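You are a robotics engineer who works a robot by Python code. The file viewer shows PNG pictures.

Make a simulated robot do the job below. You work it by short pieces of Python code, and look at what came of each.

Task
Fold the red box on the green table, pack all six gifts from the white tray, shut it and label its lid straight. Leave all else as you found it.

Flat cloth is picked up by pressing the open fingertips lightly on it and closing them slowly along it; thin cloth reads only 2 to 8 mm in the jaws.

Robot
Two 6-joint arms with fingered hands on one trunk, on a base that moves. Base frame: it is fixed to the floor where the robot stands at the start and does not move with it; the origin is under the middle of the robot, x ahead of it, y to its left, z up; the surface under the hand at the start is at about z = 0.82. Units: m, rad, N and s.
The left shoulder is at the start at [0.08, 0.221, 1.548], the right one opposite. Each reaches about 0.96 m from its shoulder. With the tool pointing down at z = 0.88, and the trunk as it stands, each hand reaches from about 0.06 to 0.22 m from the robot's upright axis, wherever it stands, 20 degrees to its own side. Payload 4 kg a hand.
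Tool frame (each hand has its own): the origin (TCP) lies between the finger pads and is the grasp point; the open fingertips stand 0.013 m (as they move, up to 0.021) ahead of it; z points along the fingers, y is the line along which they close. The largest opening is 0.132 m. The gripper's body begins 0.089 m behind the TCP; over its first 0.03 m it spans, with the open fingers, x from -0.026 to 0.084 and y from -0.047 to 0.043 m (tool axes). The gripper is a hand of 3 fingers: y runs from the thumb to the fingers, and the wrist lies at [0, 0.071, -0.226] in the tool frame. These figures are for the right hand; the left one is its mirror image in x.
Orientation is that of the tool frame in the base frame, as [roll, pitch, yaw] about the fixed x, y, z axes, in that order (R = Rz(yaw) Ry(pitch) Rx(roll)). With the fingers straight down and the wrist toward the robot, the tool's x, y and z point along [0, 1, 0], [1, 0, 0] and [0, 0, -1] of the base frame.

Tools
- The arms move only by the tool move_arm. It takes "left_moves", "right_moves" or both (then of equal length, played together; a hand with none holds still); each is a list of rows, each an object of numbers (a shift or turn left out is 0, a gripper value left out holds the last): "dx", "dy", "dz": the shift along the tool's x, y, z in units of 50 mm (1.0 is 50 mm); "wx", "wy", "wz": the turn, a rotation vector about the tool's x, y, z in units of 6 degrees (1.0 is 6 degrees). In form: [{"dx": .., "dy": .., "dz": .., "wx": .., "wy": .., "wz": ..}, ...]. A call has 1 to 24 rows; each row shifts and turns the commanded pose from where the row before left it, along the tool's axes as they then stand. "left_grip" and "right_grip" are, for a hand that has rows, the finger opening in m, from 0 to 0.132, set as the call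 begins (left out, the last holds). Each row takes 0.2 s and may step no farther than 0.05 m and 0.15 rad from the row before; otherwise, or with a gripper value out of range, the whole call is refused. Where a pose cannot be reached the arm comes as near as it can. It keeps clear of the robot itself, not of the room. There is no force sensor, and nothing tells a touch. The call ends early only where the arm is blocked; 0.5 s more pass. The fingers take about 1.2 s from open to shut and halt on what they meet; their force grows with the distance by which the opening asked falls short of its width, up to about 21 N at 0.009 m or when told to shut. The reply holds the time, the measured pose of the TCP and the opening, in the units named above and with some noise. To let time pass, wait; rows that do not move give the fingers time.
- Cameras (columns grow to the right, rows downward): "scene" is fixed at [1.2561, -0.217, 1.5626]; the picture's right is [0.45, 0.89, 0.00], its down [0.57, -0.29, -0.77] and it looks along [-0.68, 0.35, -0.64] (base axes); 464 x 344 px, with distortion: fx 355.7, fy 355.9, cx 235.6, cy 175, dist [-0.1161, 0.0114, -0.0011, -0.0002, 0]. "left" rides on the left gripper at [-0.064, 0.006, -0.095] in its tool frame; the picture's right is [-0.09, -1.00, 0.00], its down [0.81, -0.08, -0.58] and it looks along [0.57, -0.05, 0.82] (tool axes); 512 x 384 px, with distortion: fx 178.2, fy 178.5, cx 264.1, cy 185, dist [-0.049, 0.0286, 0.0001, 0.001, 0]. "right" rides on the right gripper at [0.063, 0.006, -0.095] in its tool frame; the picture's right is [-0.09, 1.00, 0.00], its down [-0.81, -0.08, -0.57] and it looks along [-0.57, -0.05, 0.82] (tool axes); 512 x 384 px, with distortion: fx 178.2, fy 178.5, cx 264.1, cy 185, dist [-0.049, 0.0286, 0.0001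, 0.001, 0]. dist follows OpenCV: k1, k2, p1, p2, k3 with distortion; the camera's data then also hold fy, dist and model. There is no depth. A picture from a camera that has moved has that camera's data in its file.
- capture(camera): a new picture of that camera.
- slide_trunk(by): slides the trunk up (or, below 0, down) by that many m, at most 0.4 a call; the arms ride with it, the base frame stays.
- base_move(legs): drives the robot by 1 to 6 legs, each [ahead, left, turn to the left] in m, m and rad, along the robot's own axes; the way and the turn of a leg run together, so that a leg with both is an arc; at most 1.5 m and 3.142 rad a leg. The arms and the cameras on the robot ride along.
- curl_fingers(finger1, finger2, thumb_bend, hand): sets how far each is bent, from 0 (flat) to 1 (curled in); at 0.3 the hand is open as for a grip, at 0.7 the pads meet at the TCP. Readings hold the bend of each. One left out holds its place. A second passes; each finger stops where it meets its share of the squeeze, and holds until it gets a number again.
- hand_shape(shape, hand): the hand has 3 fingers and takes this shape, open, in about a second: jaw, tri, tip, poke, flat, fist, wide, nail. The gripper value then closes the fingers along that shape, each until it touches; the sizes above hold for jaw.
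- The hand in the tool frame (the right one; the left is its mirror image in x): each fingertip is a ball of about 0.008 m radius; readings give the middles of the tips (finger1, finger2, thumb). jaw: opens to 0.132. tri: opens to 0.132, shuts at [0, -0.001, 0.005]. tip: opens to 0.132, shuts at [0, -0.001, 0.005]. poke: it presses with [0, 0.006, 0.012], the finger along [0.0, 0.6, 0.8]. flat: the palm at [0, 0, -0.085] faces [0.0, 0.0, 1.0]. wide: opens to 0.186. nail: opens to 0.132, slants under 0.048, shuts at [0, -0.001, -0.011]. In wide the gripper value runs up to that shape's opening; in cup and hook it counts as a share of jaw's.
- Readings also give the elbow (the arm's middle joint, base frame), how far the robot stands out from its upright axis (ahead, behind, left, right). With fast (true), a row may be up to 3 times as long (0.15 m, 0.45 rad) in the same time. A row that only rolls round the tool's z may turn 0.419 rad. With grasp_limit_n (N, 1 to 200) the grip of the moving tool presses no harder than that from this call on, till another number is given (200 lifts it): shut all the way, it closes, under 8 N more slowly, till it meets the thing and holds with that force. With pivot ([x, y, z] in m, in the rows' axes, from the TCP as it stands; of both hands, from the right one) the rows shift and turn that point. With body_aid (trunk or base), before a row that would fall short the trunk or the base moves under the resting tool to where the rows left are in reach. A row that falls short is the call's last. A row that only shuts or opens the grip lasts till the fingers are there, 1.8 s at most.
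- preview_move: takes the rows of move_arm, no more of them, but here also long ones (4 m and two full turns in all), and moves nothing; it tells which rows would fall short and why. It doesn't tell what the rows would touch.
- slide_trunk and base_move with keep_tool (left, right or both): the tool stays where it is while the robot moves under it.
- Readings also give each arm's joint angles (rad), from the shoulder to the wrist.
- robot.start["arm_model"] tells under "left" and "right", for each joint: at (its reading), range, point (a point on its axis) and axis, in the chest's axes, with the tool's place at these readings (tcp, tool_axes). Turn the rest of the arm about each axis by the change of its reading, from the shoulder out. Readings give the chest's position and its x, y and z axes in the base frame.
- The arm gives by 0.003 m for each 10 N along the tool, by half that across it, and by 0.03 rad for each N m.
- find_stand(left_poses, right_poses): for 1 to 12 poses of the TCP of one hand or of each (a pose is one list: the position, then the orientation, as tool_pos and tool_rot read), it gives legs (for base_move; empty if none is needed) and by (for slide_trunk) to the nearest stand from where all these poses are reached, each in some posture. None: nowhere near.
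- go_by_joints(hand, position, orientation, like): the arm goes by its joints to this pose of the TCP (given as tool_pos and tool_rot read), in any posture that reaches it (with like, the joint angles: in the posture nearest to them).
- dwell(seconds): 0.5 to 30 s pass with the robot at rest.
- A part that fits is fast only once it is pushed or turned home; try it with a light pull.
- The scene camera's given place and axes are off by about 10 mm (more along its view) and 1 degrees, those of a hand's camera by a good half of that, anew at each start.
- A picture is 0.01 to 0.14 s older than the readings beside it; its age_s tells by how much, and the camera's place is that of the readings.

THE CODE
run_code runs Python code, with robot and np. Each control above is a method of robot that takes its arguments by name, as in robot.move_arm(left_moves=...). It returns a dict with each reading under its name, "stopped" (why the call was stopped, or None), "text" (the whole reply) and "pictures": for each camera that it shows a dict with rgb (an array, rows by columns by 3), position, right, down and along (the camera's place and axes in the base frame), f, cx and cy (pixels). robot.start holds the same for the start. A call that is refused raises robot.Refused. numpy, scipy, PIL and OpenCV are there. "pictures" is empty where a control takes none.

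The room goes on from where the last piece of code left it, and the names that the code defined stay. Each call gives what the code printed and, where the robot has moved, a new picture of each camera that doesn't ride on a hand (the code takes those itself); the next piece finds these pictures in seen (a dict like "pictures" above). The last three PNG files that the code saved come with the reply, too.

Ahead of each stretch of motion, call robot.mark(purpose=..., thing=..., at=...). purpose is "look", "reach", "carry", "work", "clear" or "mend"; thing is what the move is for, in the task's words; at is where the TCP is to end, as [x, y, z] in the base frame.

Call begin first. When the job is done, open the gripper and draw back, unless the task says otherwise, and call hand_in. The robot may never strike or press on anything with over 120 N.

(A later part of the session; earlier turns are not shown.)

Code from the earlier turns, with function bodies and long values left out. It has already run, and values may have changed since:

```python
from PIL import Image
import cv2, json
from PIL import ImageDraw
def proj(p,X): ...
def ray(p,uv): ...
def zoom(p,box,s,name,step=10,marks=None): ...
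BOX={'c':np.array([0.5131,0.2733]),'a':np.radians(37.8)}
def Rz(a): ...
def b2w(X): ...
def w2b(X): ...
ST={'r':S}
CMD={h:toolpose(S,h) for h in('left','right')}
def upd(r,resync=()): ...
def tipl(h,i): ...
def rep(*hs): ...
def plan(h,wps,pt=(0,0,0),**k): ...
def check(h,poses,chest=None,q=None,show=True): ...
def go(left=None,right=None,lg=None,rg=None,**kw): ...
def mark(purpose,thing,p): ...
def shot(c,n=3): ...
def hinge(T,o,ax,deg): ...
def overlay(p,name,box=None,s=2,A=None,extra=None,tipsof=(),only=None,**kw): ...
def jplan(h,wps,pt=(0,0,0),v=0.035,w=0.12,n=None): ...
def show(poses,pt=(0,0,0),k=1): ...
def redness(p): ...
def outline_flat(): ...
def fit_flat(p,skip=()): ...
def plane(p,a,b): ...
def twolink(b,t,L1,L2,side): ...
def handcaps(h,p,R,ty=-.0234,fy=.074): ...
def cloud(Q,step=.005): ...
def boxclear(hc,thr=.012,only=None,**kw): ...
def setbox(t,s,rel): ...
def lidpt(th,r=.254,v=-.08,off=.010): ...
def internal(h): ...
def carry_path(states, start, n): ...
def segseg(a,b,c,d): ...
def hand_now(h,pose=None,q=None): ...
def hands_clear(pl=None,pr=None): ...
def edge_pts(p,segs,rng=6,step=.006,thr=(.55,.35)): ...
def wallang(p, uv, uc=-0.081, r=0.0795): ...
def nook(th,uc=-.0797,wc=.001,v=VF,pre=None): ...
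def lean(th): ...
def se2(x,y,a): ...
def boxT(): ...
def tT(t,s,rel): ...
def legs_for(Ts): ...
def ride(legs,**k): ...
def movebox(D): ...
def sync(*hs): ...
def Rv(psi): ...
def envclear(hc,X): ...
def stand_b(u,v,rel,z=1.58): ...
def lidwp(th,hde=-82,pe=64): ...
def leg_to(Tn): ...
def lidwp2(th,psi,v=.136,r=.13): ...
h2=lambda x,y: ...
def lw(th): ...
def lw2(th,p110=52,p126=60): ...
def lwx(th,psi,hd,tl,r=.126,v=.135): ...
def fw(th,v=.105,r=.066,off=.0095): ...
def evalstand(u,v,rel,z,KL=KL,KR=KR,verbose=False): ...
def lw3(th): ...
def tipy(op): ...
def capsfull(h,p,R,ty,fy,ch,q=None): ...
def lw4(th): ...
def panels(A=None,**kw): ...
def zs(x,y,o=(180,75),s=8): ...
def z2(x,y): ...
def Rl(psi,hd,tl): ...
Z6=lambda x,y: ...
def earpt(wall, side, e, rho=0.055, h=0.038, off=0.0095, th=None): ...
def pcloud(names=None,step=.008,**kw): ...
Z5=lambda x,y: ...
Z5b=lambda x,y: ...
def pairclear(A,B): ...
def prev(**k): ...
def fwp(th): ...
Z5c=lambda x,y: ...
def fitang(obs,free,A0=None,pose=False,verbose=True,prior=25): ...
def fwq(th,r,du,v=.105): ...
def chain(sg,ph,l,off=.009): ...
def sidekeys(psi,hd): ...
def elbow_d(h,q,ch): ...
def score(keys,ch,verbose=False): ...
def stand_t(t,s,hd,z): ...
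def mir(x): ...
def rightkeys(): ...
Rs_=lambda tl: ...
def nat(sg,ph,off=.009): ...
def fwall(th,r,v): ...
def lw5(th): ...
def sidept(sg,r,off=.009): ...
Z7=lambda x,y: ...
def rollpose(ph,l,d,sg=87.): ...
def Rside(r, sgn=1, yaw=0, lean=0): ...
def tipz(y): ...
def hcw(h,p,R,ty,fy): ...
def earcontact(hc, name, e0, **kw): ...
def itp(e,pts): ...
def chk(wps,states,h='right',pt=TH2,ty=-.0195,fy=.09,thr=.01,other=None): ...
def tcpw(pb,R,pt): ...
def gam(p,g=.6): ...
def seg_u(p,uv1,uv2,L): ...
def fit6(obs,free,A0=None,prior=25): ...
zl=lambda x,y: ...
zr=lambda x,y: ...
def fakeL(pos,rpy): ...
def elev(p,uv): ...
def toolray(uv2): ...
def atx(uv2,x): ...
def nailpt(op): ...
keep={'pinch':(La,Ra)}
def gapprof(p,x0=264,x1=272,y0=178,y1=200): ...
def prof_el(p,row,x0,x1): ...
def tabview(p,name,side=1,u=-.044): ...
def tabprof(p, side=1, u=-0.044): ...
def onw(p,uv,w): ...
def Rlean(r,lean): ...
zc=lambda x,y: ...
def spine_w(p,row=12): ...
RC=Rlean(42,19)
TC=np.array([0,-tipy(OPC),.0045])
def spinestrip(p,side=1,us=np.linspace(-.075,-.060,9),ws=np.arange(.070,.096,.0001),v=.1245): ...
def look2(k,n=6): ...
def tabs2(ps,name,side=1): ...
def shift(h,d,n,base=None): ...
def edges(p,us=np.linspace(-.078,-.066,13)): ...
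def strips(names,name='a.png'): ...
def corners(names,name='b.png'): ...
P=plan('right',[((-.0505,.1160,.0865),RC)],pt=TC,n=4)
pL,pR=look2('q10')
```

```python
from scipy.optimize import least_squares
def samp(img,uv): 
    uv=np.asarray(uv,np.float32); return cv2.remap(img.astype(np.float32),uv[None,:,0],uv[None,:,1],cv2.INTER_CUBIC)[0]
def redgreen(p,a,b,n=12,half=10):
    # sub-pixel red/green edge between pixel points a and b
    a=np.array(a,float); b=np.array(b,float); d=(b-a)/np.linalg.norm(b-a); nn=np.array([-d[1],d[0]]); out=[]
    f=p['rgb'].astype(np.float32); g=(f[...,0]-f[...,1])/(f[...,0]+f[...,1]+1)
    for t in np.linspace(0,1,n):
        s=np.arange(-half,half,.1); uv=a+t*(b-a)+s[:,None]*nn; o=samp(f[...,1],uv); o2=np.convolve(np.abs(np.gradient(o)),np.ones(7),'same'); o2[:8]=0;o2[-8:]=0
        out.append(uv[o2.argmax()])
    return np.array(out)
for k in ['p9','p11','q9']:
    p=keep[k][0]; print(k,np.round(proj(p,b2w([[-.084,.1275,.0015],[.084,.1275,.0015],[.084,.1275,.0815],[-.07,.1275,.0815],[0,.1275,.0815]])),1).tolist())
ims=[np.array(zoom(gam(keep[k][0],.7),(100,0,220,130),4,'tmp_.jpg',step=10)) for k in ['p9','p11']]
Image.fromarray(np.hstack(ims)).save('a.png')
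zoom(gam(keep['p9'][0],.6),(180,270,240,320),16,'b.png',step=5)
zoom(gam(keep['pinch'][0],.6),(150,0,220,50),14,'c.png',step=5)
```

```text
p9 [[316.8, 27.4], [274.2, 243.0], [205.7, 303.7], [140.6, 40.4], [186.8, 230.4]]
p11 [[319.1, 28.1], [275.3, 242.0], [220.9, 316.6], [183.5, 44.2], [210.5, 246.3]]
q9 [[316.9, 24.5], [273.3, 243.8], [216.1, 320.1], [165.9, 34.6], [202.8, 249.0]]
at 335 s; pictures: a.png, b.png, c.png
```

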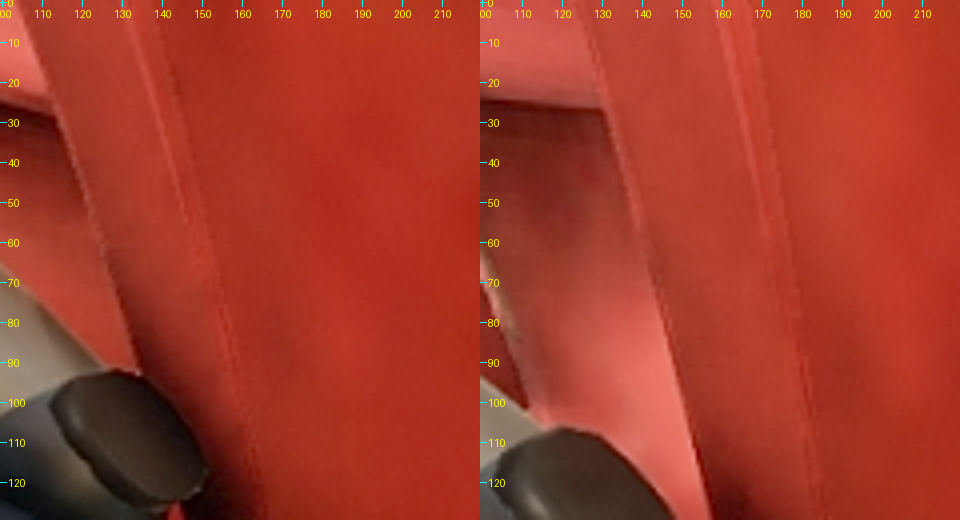

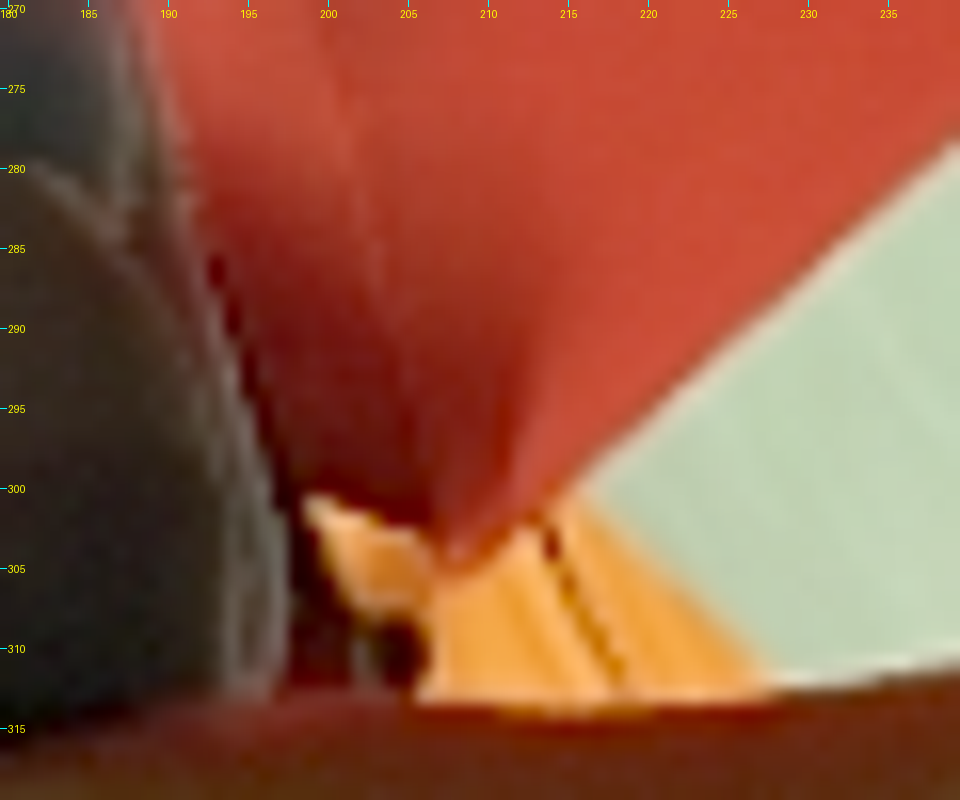

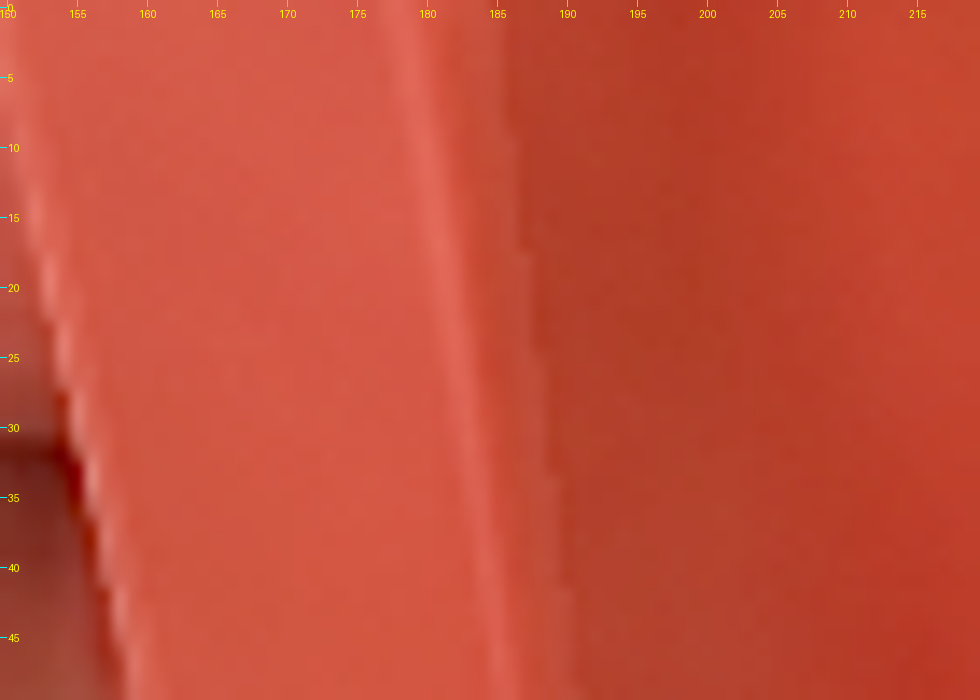

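```python
RB=Rz(BOX['a'])
def rayb(p,uv):
    d=ray(p,uv); d=np.asarray(d).reshape(-1,3)[-1]; return RB.T@d
ims=[]
for k in ['p9','p11']:
    p=keep[k][0]
    ims.append(np.hstack([np.array(zoom(gam(p,.7),(300,12,330,42),15,'tmp_.jpg',step=5)),np.array(zoom(gam(p,.7),(260,228,290,258),15,'tmp_.jpg',step=5))]))
Image.fromarray(np.vstack(ims)).save('a.png')
```

```text
at 335 s; pictures: a.png
```

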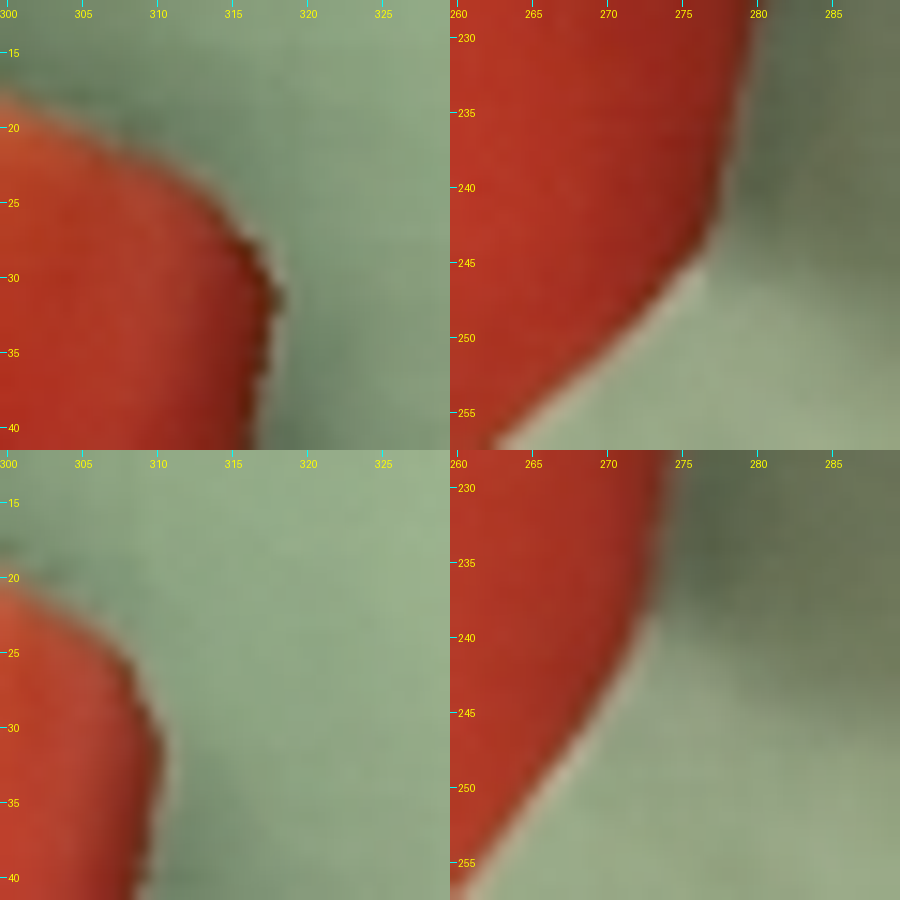

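```python
def ang2(p,uv):
    c,d=ray(p,[uv]); d=RB.T@d[0]; return d
obs={'p9':dict(f=(318,30),b=(277,244),o=(148,40),i=(117,40),s=(143,40)),'p11':dict(f=(310.5,30),b=(272.5,241),o=(175,40),i=(135,40),s=(168,40))}
res={}
for k,o in obs.items():
    p=keep[k][0]; df,db=ang2(p,o['f']),ang2(p,o['b'])
    # both corners share v,w; they are 168 apart in u
    sf=df[0]/np.hypot(df[1],df[2]); sb=db[0]/np.hypot(db[1],db[2]); D=.168/(sb-sf)
    el=lambda d:np.degrees(np.arctan2(-d[2],-d[1]))
    print(k,'cam',np.round(w2b(p['position'])*1000,1),'dist to bottom',round(D*1000,1),'elev bottom',round(el(df),2),round(el(db),2),'outer',round(el(ang2(p,o['o'])),2),'strip',round(el(ang2(p,o['s'])),2),'inner',round(el(ang2(p,o['i'])),2))
    cam_=w2b(p['position'])[1:]; e=np.radians((el(df)+el(db))/2); B=cam_-D*np.array([np.cos(e),np.sin(e)]); print('  bottom silhouette at',np.round(B*1000,1))
```

```text
p9 cam [-68.9 187.5 100.9] dist to bottom 116.4 elev bottom 59.29 60.39 outer 19.41 strip 18.44 inner 13.69
  bottom silhouette at [129.    0.3]
p11 cam [-68.9 167.6 112.1] dist to bottom 118.8 elev bottom 68.15 68.6 outer 35.65 strip 34.14 inner 27.55
  bottom silhouette at [123.8   1.7]
at 335 s; pictures: none, as the robot has not moved
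```

```python
def spinefit(p):
    f=p['rgb'].astype(np.float32); g=f[...,0]+f[...,1]
    res=[]
    # rows 30..60: inner silhouette (strong step) and outer line (weak step down)
    ys=np.arange(32,62); xi=[];xo=[]
    for y in ys:
        r=g[y,100:200]; d=np.diff(r); i=d[:45].argmax(); w=np.maximum(d[i-1:i+2],0); xi.append(100+i+.5+(w[2]-w[0])/w.sum())
    ci=np.polyfit(ys,xi,1); x0=np.polyval(ci,ys)
    best=None
    prof=[]
    for s in np.arange(28,48,.1):
        uv=np.c_[x0+s*(1-(ys-47)*.0037),ys]; prof.append(samp(g,uv).mean())
    prof=np.array(prof); d=np.gradient(prof); j=d.argmin(); ib=prof[:j].argmax()
    j2=ib+35+d[ib+35:].argmin()
    return np.polyval(ci,47),np.polyval(ci,47)+28+j2*.1,np.polyval(ci,47)+28+ib*.1
ref=keep['q9'][0]
for k in ['p14','p15','p16','p17','p18','p1L','q2L','q3','q4','q5','q6','q7','q8','q9','q10']:
    x=keep[k]; p=x[0] if isinstance(x,tuple) else x
    xi,xo,xb=spinefit(p)
    bt=redgreen(p,(302,50),(290,140),n=20,half=8); cb=np.polyfit(bt[:,1],bt[:,0],1); xbt=np.polyval(cb,60)
    el=lambda uv:(lambda d:np.arctan2(-d[2],-d[1]))(ang2(ref,uv))
    eb,eo,ei=el((xbt,60)),el((xo,47)),el((xi,47))
    H=.1075; dv=H/np.tan(eb); c=np.array([dv,H]); # camera relative to bottom silhouette
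    d=-np.array([np.cos(eo),np.sin(eo)]); o=np.array([0,.001]); b=(c-o)@d; t=-b-np.sqrt(b*b-((c-o)@(c-o)-.080**2)); T=c+t*d
    off=t*np.sin(eo-ei); B=(off-.0015-.0066*np.sin(ei))/np.cos(ei)
    print(k,'inner %.1f bright %.1f outer %.1f bottom %.1f | top v %.1f dist %.1f rise %.2f'%(xi,xb,xo,xbt,T[0]*1000,t*1000,B*1000))
```

```text
p14 inner 120.4 bright 156.2 outer 162.8 bottom 305.8 | top v 1.7 dist 49.5 rise 3.18
p15 inner 120.4 bright 156.2 outer 162.8 bottom 305.8 | top v 1.7 dist 49.5 rise 3.18
p16 inner 123.0 bright 159.5 outer 166.3 bottom 308.1 | top v 1.5 dist 48.5 rise 3.25
p17 inner 122.6 bright 159.2 outer 165.9 bottom 308.1 | top v 1.4 dist 48.6 rise 3.25
p18 inner 122.5 bright 159.1 outer 166.0 bottom 308.1 | top v 1.5 dist 48.6 rise 3.29
p1L inner 123.7 bright 159.9 outer 166.8 bottom 308.1 | top v 1.7 dist 48.4 rise 3.20
q2L inner 121.8 bright 158.6 outer 165.5 bottom 307.5 | top v 1.6 dist 48.7 rise 3.34
q3 inner 123.3 bright 158.8 outer 165.8 bottom 307.6 | top v 1.6 dist 48.6 rise 3.11
q4 inner 124.4 bright 159.9 outer 166.9 bottom 308.1 | top v 1.7 dist 48.3 rise 3.08
q5 inner 125.4 bright 160.0 outer 166.8 bottom 307.1 | top v 2.2 dist 48.4 rise 2.89
q6 inner 127.1 bright 161.5 outer 168.1 bottom 307.3 | top v 2.6 dist 48.0 rise 2.78
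q7 inner 127.7 bright 161.2 outer 167.9 bottom 306.9 | top v 2.7 dist 48.1 rise 2.64
q8 inner 124.0 bright 156.7 outer 163.3 bottom 304.4 | top v 2.6 dist 49.4 rise 2.60
q9 inner 118.6 bright 153.8 outer 160.2 bottom 302.2 | top v 2.7 dist 50.3 rise 3.12
q10 inner 129.4 bright 162.3 outer 168.8 bottom 304.1 | top v 4.5 dist 48.0 rise 2.48
at 335 s; pictures: none, as the robot has not moved
```

```python
ims=[]
for k in ['p18','p1L','q2L','q3','q5','q6','q7','q8','q10']:
    x=keep[k]; p=x[0] if isinstance(x,tuple) else x
    im=zoom(gam(p,.7),(90,90,210,200),3,'tmp_.jpg',step=20); ImageDraw.Draw(im).text((300,300),k,fill=(255,255,0)); ims.append(np.array(im))
Image.fromarray(np.vstack([np.hstack(ims[i:i+3]) for i in(0,3,6)])).save('a.png')
```

```text
at 335 s; pictures: a.png
```

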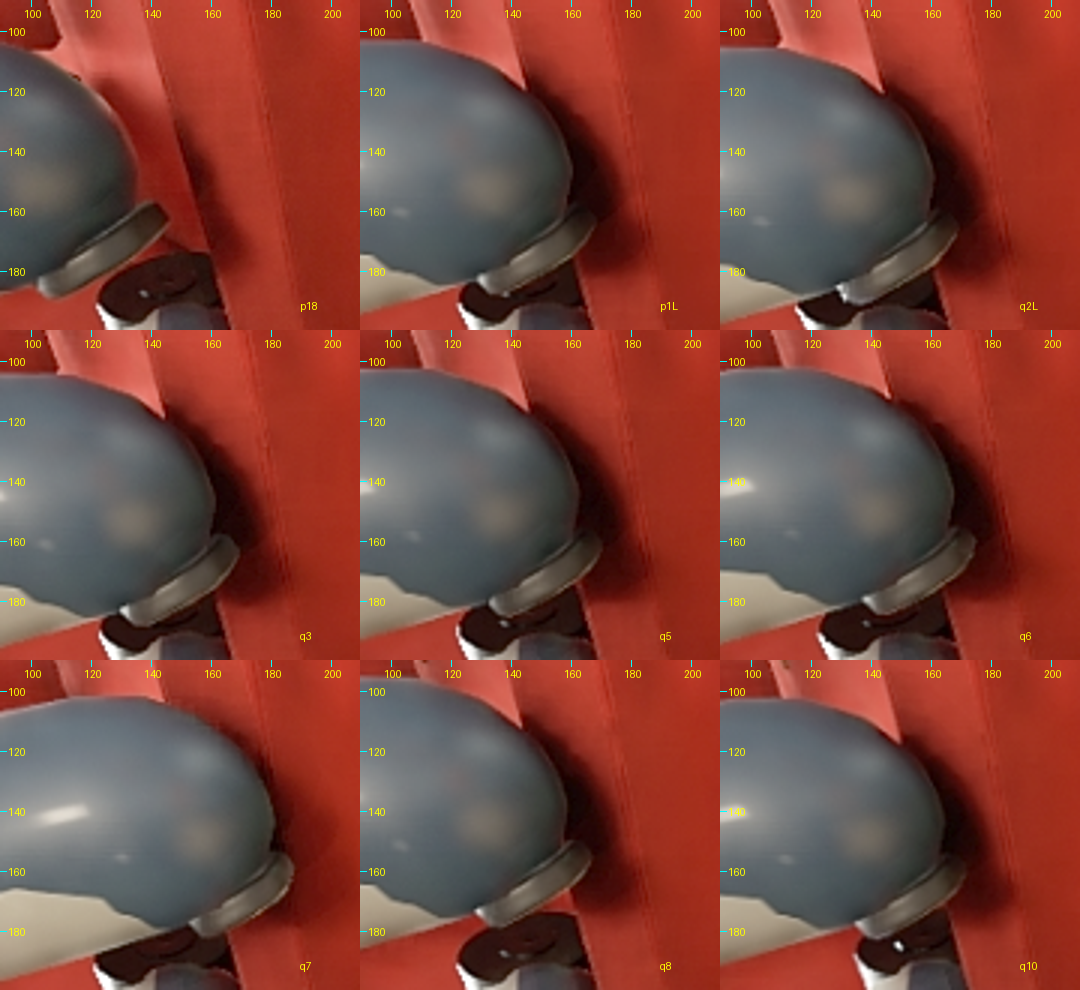

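```python
def rise(p,ref=None):
    ref=ref or p
    xi,xo,xb=spinefit(p)
    bt=redgreen(p,(302,50),(290,140),n=20,half=8); cb=np.polyfit(bt[:,1],bt[:,0],1); xbt=np.polyval(cb,60)
    el=lambda uv:(lambda d:np.arctan2(-d[2],-d[1]))(ang2(ref,uv))
    eb,eo,ei=el((xbt,60)),el((xo,47)),el((xi,47))
    H=.1075; dv=H/np.tan(eb); c=np.array([dv,H])
    d=-np.array([np.cos(eo),np.sin(eo)]); o=np.array([0,.001]); b=(c-o)@d; t=-b-np.sqrt(b*b-((c-o)@(c-o)-.080**2)); T=c+t*d
    off=t*np.sin(eo-ei); B=(off-.0015-.0066*np.sin(ei))/np.cos(ei)
    print('inner %.1f bright %.1f outer %.1f bottom %.1f | top v %.1f dist %.1f rise %.2f'%(xi,xb,xo,xbt,T[0]*1000,t*1000,B*1000))
P=plan('right',[((-.0505,.1145,.0905),RC)],pt=TC,n=6)
mark('work','red box: press the left inner wall out against the ears',CMD['left'][0])
go(left=[CMD['left']]*6,right=P,lg=.0120)
rep(); pL,pR=look2('r1'); rise(pL,ref)
tabs2([keep['q3'][1],pR],'a.png'); zoom(gam(pL,.7),(90,0,330,200),4,'b.png',step=20)
```

```text
left tcp(box) [  0.2 115.8  14.3] err [ 0.2 -0.8  1.6] [-0.4  0.1 -0.4] open 0.0198 bend [0.61, 0.73, 0.54] q [ 0.17  0.3   0.99 -0.12 -1.2  -2.2 ]
    tips(box) [[-12.1, 94.5, 28.7], [12.0, 111.5, 25.2], [0.6, 133.7, 19.2]] local [[-12.2, 25.8, -1.1], [11.8, 9.3, -7.1], [0.2, -12.7, -13.5]]
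right tcp(box) [-72.8 114.3  88. ] err [1.  2.8 2. ] [ 0.1 -0.  -0. ] open 0.0288 bend [0.61, 0.61, 0.61] q [-1.15  0.34  0.87 -1.4  -1.   -0.61]
    tips(box) [[-91.2, 107.9, 69.3], [-95.5, 127.2, 84.5], [-48.9, 116.6, 92.9]] local [[12.6, 23.5, 4.4], [-12.3, 22.6, 5.6], [0.4, -24.2, 3.9]]
t 336.6 chest [-0.0818, 0.1642, 1.542] base [-0.0832, 0.1651, 0.161]
inner 121.8 bright 152.9 outer 159.8 bottom 299.1 | top v 4.3 dist 50.5 rise 2.48
at 337 s; pictures: scene, a.png, b.png
```

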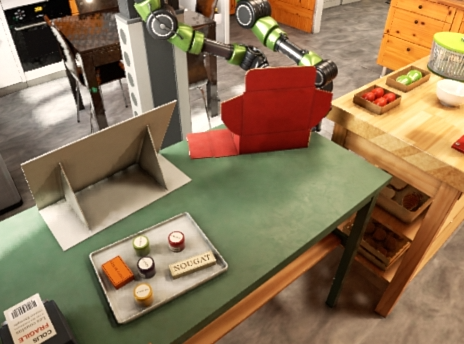

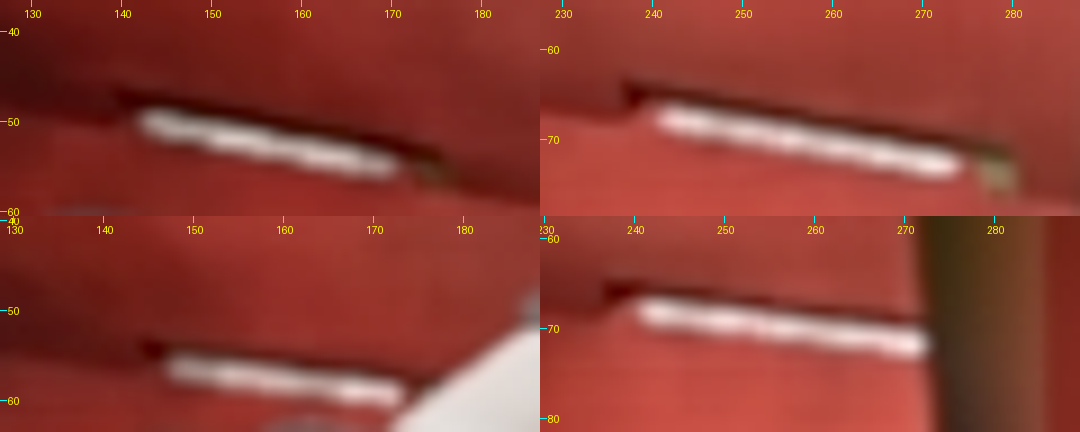

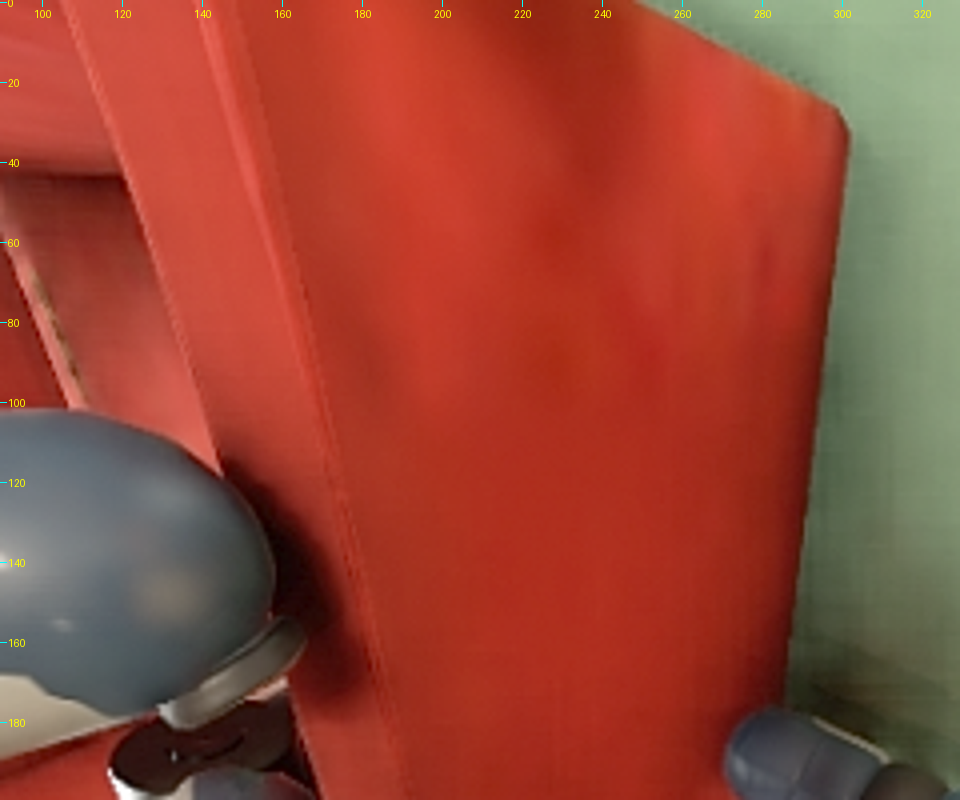

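```python
pL,pR=look2('r1')
overlay(gam(pR,.7),'a.png',box=(40,0,400,270),s=3,tipsof=('left','right'),only=['base','F','B','iL','sL'])
zoom(gam(pL,.7),(0,0,512,384),2,'b.png',step=50)
```

```text
at 337 s; pictures: a.png, b.png
```

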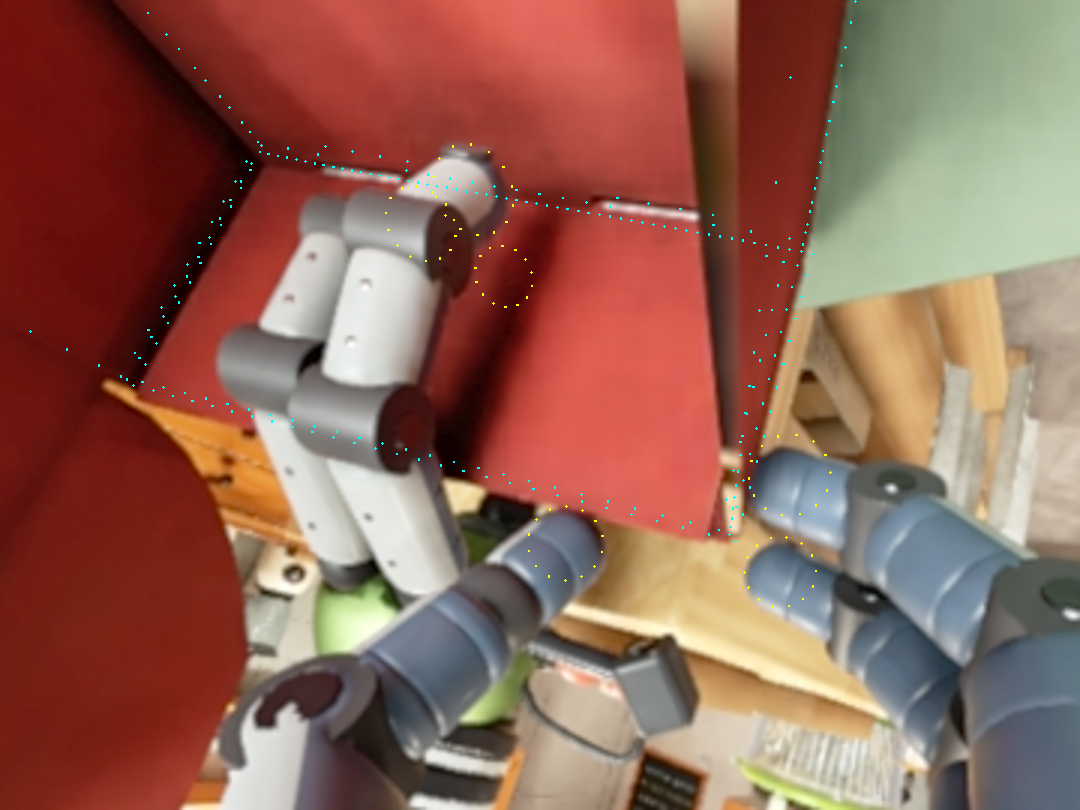

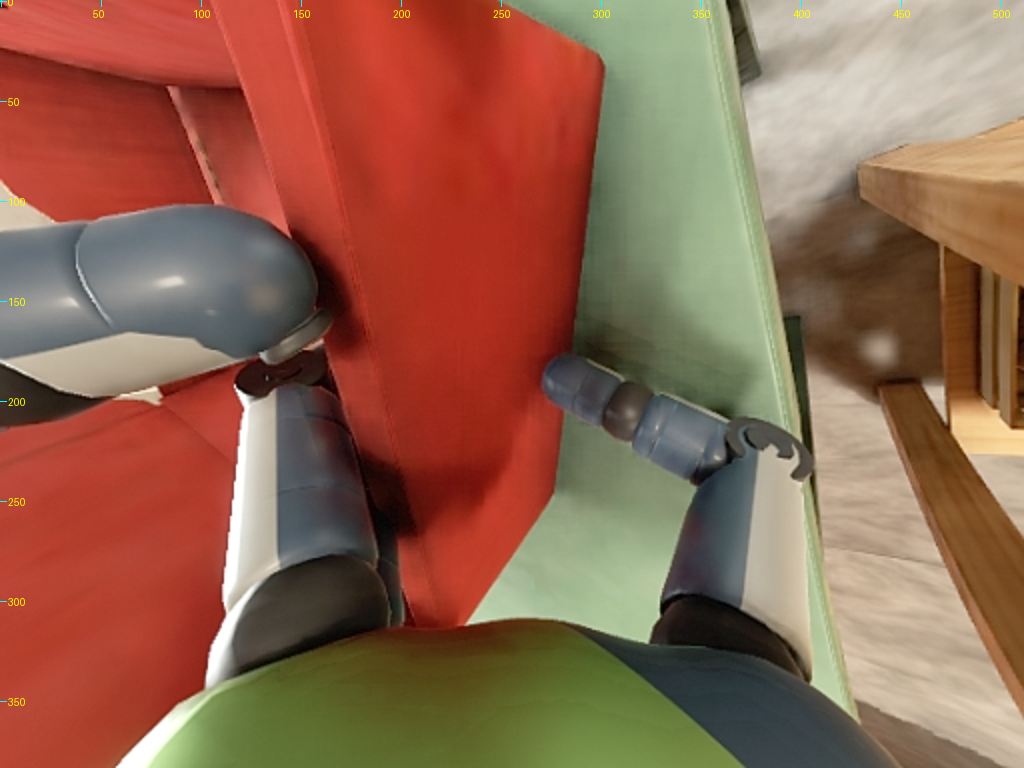

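```python
go(left=[CMD['left']]*6,lg=0.,grasp_limit_n=5)
rep(); pL,pR=look2('r2'); rise(pL,ref)
overlay(gam(pR,.7),'a.png',box=(40,0,400,270),s=3,only=['base'])
tabs2([keep['q3'][1],pR],'b.png')
```

```text
left tcp(box) [  0.2 115.5  14.9] err [ 0.2 -1.1  2.2] [-0.8  0.  -0.3] open 0.0205 bend [0.54, 0.73, 0.53] q [ 0.17  0.31  0.99 -0.12 -1.21 -2.2 ]
    tips(box) [[-11.9, 84.6, 32.8], [12.0, 111.3, 25.8], [0.6, 134.0, 20.7]] local [[-12.0, 35.7, 1.2], [11.8, 9.3, -7.1], [0.3, -12.6, -14.7]]
right tcp(box) [-72.5 112.7  88.3] err [1.4 1.2 2.3] [ 0.1 -0.  -0.1] open 0.029 bend [0.61, 0.61, 0.61] q [-1.15  0.34  0.87 -1.4  -1.   -0.61]
    tips(box) [[-90.9, 106.3, 69.6], [-95.1, 125.6, 84.8], [-48.5, 114.9, 93.2]] local [[12.6, 23.5, 4.4], [-12.3, 22.6, 5.6], [0.4, -24.2, 3.9]]
t 338.1 chest [-0.0821, 0.1637, 1.5421] base [-0.0832, 0.1651, 0.161]
inner 124.0 bright 154.7 outer 161.2 bottom 299.8 | top v 4.3 dist 50.1 rise 2.29
at 338 s; pictures: scene, a.png, b.png
```

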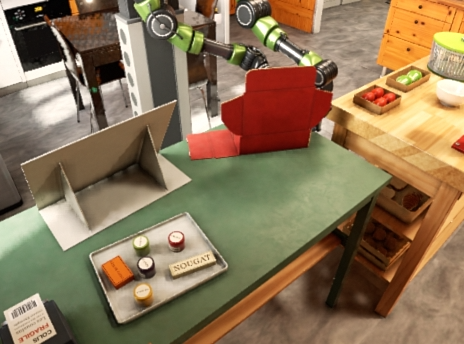

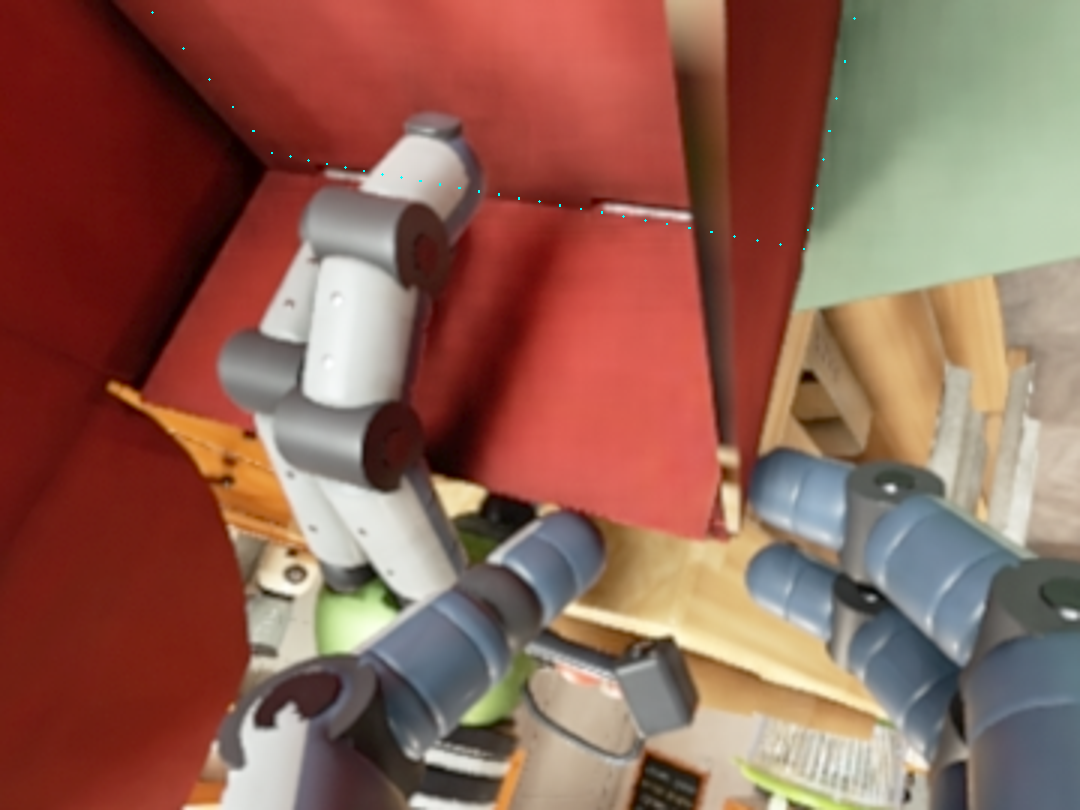

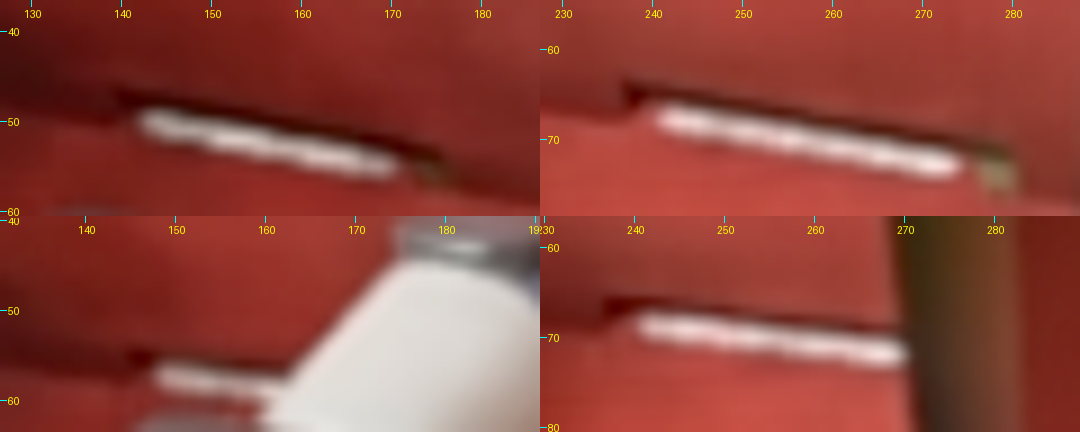

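```python
P=plan('right',[((-.0505,.1118,.082),RC)],pt=TC,n=6)
mark('work','red box: press the top of the left wall home',P[-1][0])
go(right=P)
rep(); pL,pR=look2('r3'); rise(pL,ref)
tabs2([keep['r2'][1],pR],'a.png'); zoom(gam(pL,.7),(90,0,330,200),4,'b.png',step=20)
```

```text
left tcp(box) [  0.3 115.4  15. ] err [ 0.3 -1.2  2.3] [-0.8  0.  -0.3] open 0.0205 bend [0.54, 0.73, 0.53] q [ 0.17  0.31  0.98 -0.12 -1.2  -2.2 ]
    tips(box) [[-11.9, 84.5, 32.9], [12.1, 111.2, 25.9], [0.7, 133.9, 20.8]] local [[-12.0, 35.7, 1.2], [11.8, 9.3, -7.1], [0.3, -12.6, -14.7]]
right tcp(box) [-74.4 112.9  87.6] err [-0.5  4.2 10.1] [ 0.6 -0.7 -0. ] open 0.0297 bend [0.61, 0.61, 0.61] q [-1.16  0.34  0.85 -1.42 -1.01 -0.58]
    tips(box) [[-91.1, 107.6, 68.6], [-97.0, 125.9, 83.9], [-49.5, 115.1, 92.8]] local [[12.3, 22.2, 5.3], [-12.3, 22.6, 5.6], [0.7, -25.1, 4.1]]
t 339.7 chest [-0.082, 0.1633, 1.5406] base [-0.0832, 0.1651, 0.161]
inner 125.2 bright 154.3 outer 161.9 bottom 300.1 | top v 4.4 dist 49.9 rise 2.18
at 340 s; pictures: scene, a.png, b.png
```

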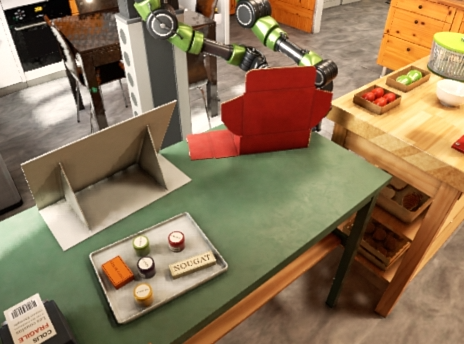

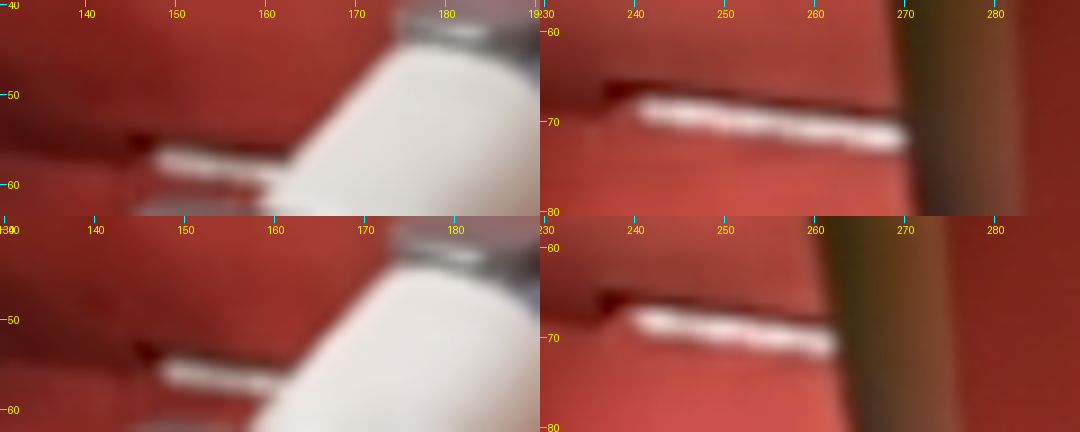

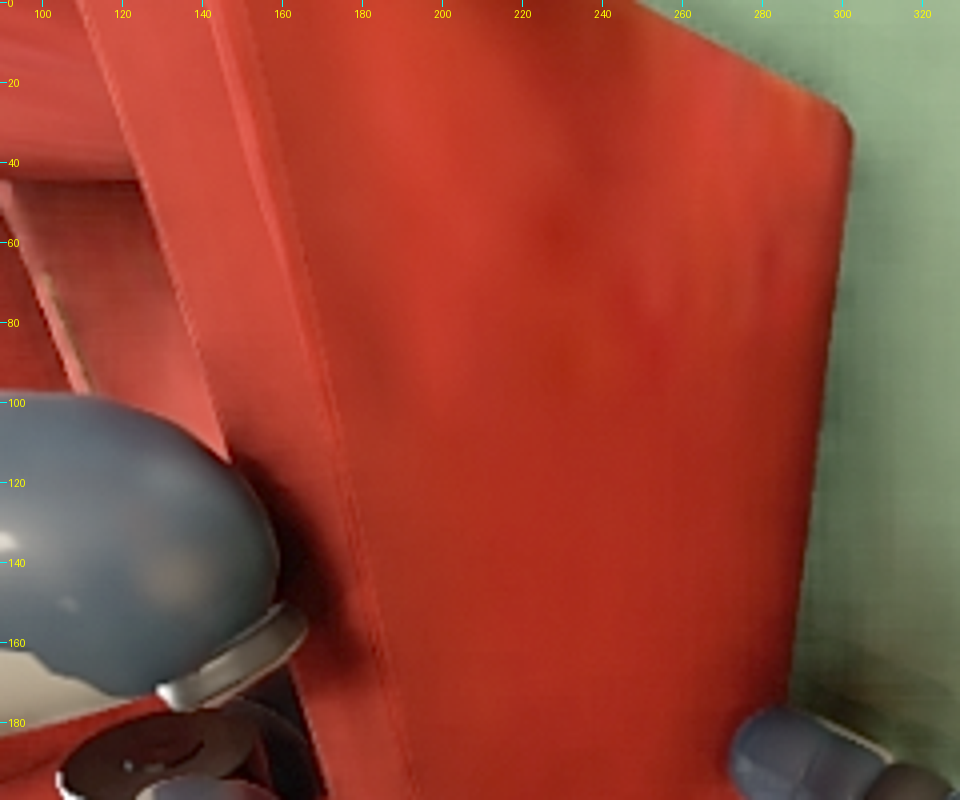

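```python
def tabline(p,x0=244,x1=259,y0=55,y1=82):
    f=p['rgb'].astype(np.float32); xs=np.arange(x0,x1); ys=[]
    for x in xs:
        g=f[y0:y1,x,1]; g=np.maximum(g-np.median(g)-15,0); ys.append(y0+(g*np.arange(len(g))).sum()/g.sum())
    c=np.polyfit(xs,ys,1); s=np.arange(-6,6.01,.25)
    o=np.array([samp(f,np.c_[xs,np.polyval(c,xs)+d]).mean(0) for d in s]); return s,o,c
im=Image.new('RGB',(1000,800),(255,255,255)); d=ImageDraw.Draw(im)
cols=[(0,0,0),(255,0,0),(0,160,0),(0,0,255),(255,140,0),(160,0,160),(0,170,170),(120,120,0),(255,0,255),(128,128,128)]
for i,k in enumerate(['q2','q4','p1R','q3','q5','q6','q7','q8','r2','r3']):
    x=keep[k]; p=x[1] if isinstance(x,tuple) else x
    s,o,c=tabline(p); R_=o[:,0]/o[:6,0].mean(); Gn=(o[:,1]-o[:4,1].mean())/(o[:,1].max()-o[:4,1].mean())
    d.line([(500+80*a,500-250*b) for a,b in zip(s,R_)],fill=cols[i]); d.line([(500+80*a,750-250*b) for a,b in zip(s,Gn)],fill=cols[i]); d.text((10,10+12*i),k,fill=cols[i])
    j=R_[:24].argmin(); half=np.where(Gn>.5)[0]; 
    a=np.interp(.5,Gn[:25][half[0]-2:half[0]+1],s[half[0]-2:half[0]+1]); b=np.interp(-.5,-Gn[half[-1]:half[-1]+3],s[half[-1]:half[-1]+3])
    print(k,'dip %.3f at %.2f  area %.2f  white %.2f px'%(R_[j],s[j],np.maximum(1-R_[:24],0).sum()*.25,b-a),np.round(c,3))
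im.save('a.png')
```

```text
q2 dip 0.819 at -2.75  area 0.32  white 2.55 px [ 0.166 21.41 ]
q4 dip 0.800 at -2.75  area 0.33  white 2.53 px [ 0.177 23.162]
p1R dip 0.704 at -2.50  area 0.46  white 2.56 px [ 0.168 26.581]
q3 dip 0.495 at -2.75  area 0.93  white 2.49 px [ 0.172 26.111]
q5 dip 0.496 at -2.75  area 0.93  white 2.49 px [ 0.164 28.043]
q6 dip 0.499 at -2.75  area 0.92  white 2.50 px [ 0.168 26.2  ]
q7 dip 0.515 at -2.75  area 0.88  white 2.50 px [ 0.171 25.395]
q8 dip 0.562 at -2.50  area 0.75  white 2.47 px [ 0.147 32.098]
r2 dip 0.617 at -2.50  area 0.62  white 2.44 px [ 0.116 40.629]
r3 dip 0.649 at -2.50  area 0.58  white 2.43 px [ 0.124 38.202]
at 340 s; pictures: a.png
```

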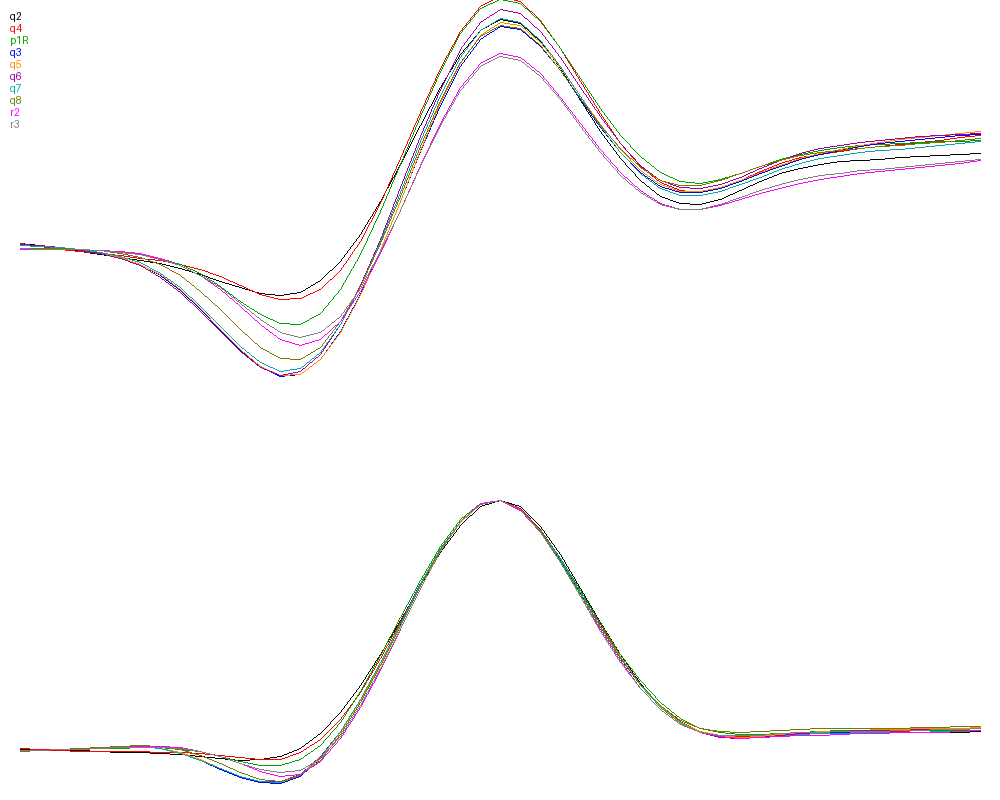

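```python
def topstep(p):
    f=p['rgb'].astype(np.float32); g=f[...,1]
    uv=proj(p,b2w([-.08,.118,.083])); 
    # inner wall's top silhouette: green rises from wall to background
    xs=np.arange(246,269); ys=[]
    for x in xs:
        c=g[165:192,x]; d=np.diff(c); i=d.argmax(); w=np.maximum(d[i-1:i+2],0); ys.append(165+i+.5+(w[2]-w[0])/w.sum())
    ci=np.polyfit(xs,ys,1)
    # cream top face of the front wall: its far end
    b=f[...,2]; y0=int(np.polyval(ci,270))-10; row=b[y0,272:296]; xc=272+(np.maximum(row-row.max()*.6,0)*np.arange(24)).sum()/np.maximum(row-row.max()*.6,0).sum()
    s=np.arange(0,14,.1); pr=samp(b,np.c_[xc-.12*s,y0+s]); d=np.gradient(pr); ye=y0+s[d.argmin()]; xe=xc-.12*s[d.argmin()]
    # inner wall's front edge at that height
    r=samp(f[...,0],np.c_[np.arange(266,xe-2,.1),np.full(len(np.arange(266,xe-2,.1)),ye)]); xw=266+np.gradient(r).argmin()*.1
    return np.polyval(ci,xe)-ye,xe-xw,ci[0]
for k in ['p14','p16','p18','p1R','q2','q3','q4','q5','q6','q7','q8','q9','q10','r1','r2','r3']:
    x=keep[k]; p=x[1] if isinstance(x,tuple) else x
    a,b,c=topstep(p); print(k,'step %.2f mm  gap to cream centre %.2f mm slope %.3f'%(a/1.62,b/1.62,c))
corners(['q10','r1','r3'])
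```

```text
p14 step 8.54 mm  gap to cream centre 6.39 mm slope 0.246
p16 step 3.45 mm  gap to cream centre 5.64 mm slope -0.245
p18 step 2.31 mm  gap to cream centre 6.08 mm slope -0.160
p1R step 8.32 mm  gap to cream centre 1.49 mm slope 0.260
q2 step 8.91 mm  gap to cream centre 6.73 mm slope 0.275
q3 step 8.05 mm  gap to cream centre 6.81 mm slope 0.263
q4 step 8.14 mm  gap to cream centre 6.71 mm slope 0.319
q5 step 9.72 mm  gap to cream centre 6.47 mm slope 0.333
q6 step 9.86 mm  gap to cream centre 5.96 mm slope 0.324
q7 step 1.35 mm  gap to cream centre 5.10 mm slope 0.068
q8 step 7.57 mm  gap to cream centre 4.81 mm slope 0.150
q9 step 7.97 mm  gap to cream centre 1.46 mm slope 0.151
q10 step -0.05 mm  gap to cream centre 6.21 mm slope -0.049
r1 step 8.33 mm  gap to cream centre 1.26 mm slope 0.330
r2 step 10.04 mm  gap to cream centre 1.43 mm slope 0.314
r3 step 6.17 mm  gap to cream centre 1.37 mm slope 0.136
at 340 s; pictures: b.png
```

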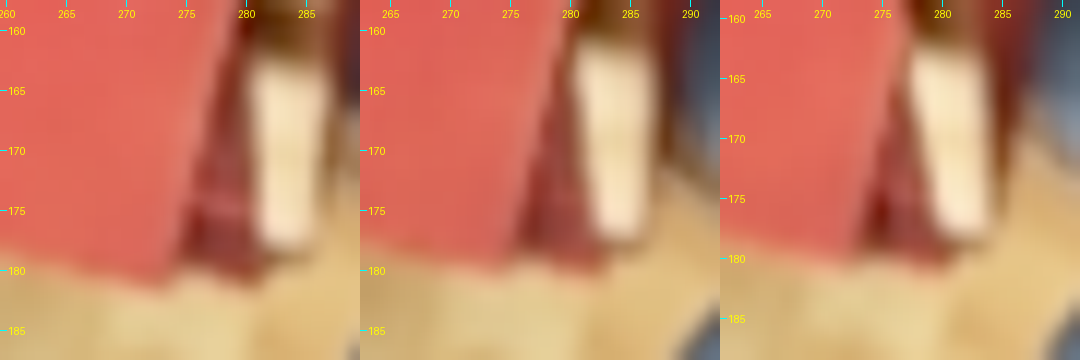

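```python
upd(robot.dwell(seconds=6))
rep(); pL,pR=look2('r4'); rise(pL,ref)
tabs2([keep['r3'][1],pR],'a.png'); corners(['r1','r3','r4'])
```

```text
left tcp(box) [  0.3 115.4  15. ] err [ 0.3 -1.2  2.3] [-0.8  0.  -0.3] open 0.0205 bend [0.54, 0.73, 0.53] q [ 0.17  0.31  0.98 -0.12 -1.2  -2.2 ]
    tips(box) [[-11.9, 84.5, 32.9], [12.1, 111.2, 25.9], [0.7, 133.9, 20.8]] local [[-12.0, 35.7, 1.2], [11.8, 9.3, -7.1], [0.3, -12.6, -14.7]]
right tcp(box) [-73.8 113.8  86.9] err [0.  5.  9.4] [ 0.7 -0.7 -0.1] open 0.0306 bend [0.61, 0.61, 0.6] q [-1.16  0.34  0.85 -1.42 -1.01 -0.58]
    tips(box) [[-91.4, 108.7, 67.6], [-96.4, 126.7, 83.3], [-50.2, 116.4, 92.5]] local [[12.1, 23.1, 5.5], [-12.3, 22.6, 5.6], [-0.2, -24.1, 3.9]]
t 345.7 chest [-0.0815, 0.1634, 1.5405] base [-0.0832, 0.1651, 0.161]
inner 125.4 bright 154.0 outer 161.7 bottom 299.9 | top v 4.4 dist 50.0 rise 2.11
at 346 s; pictures: scene, a.png, b.png
```

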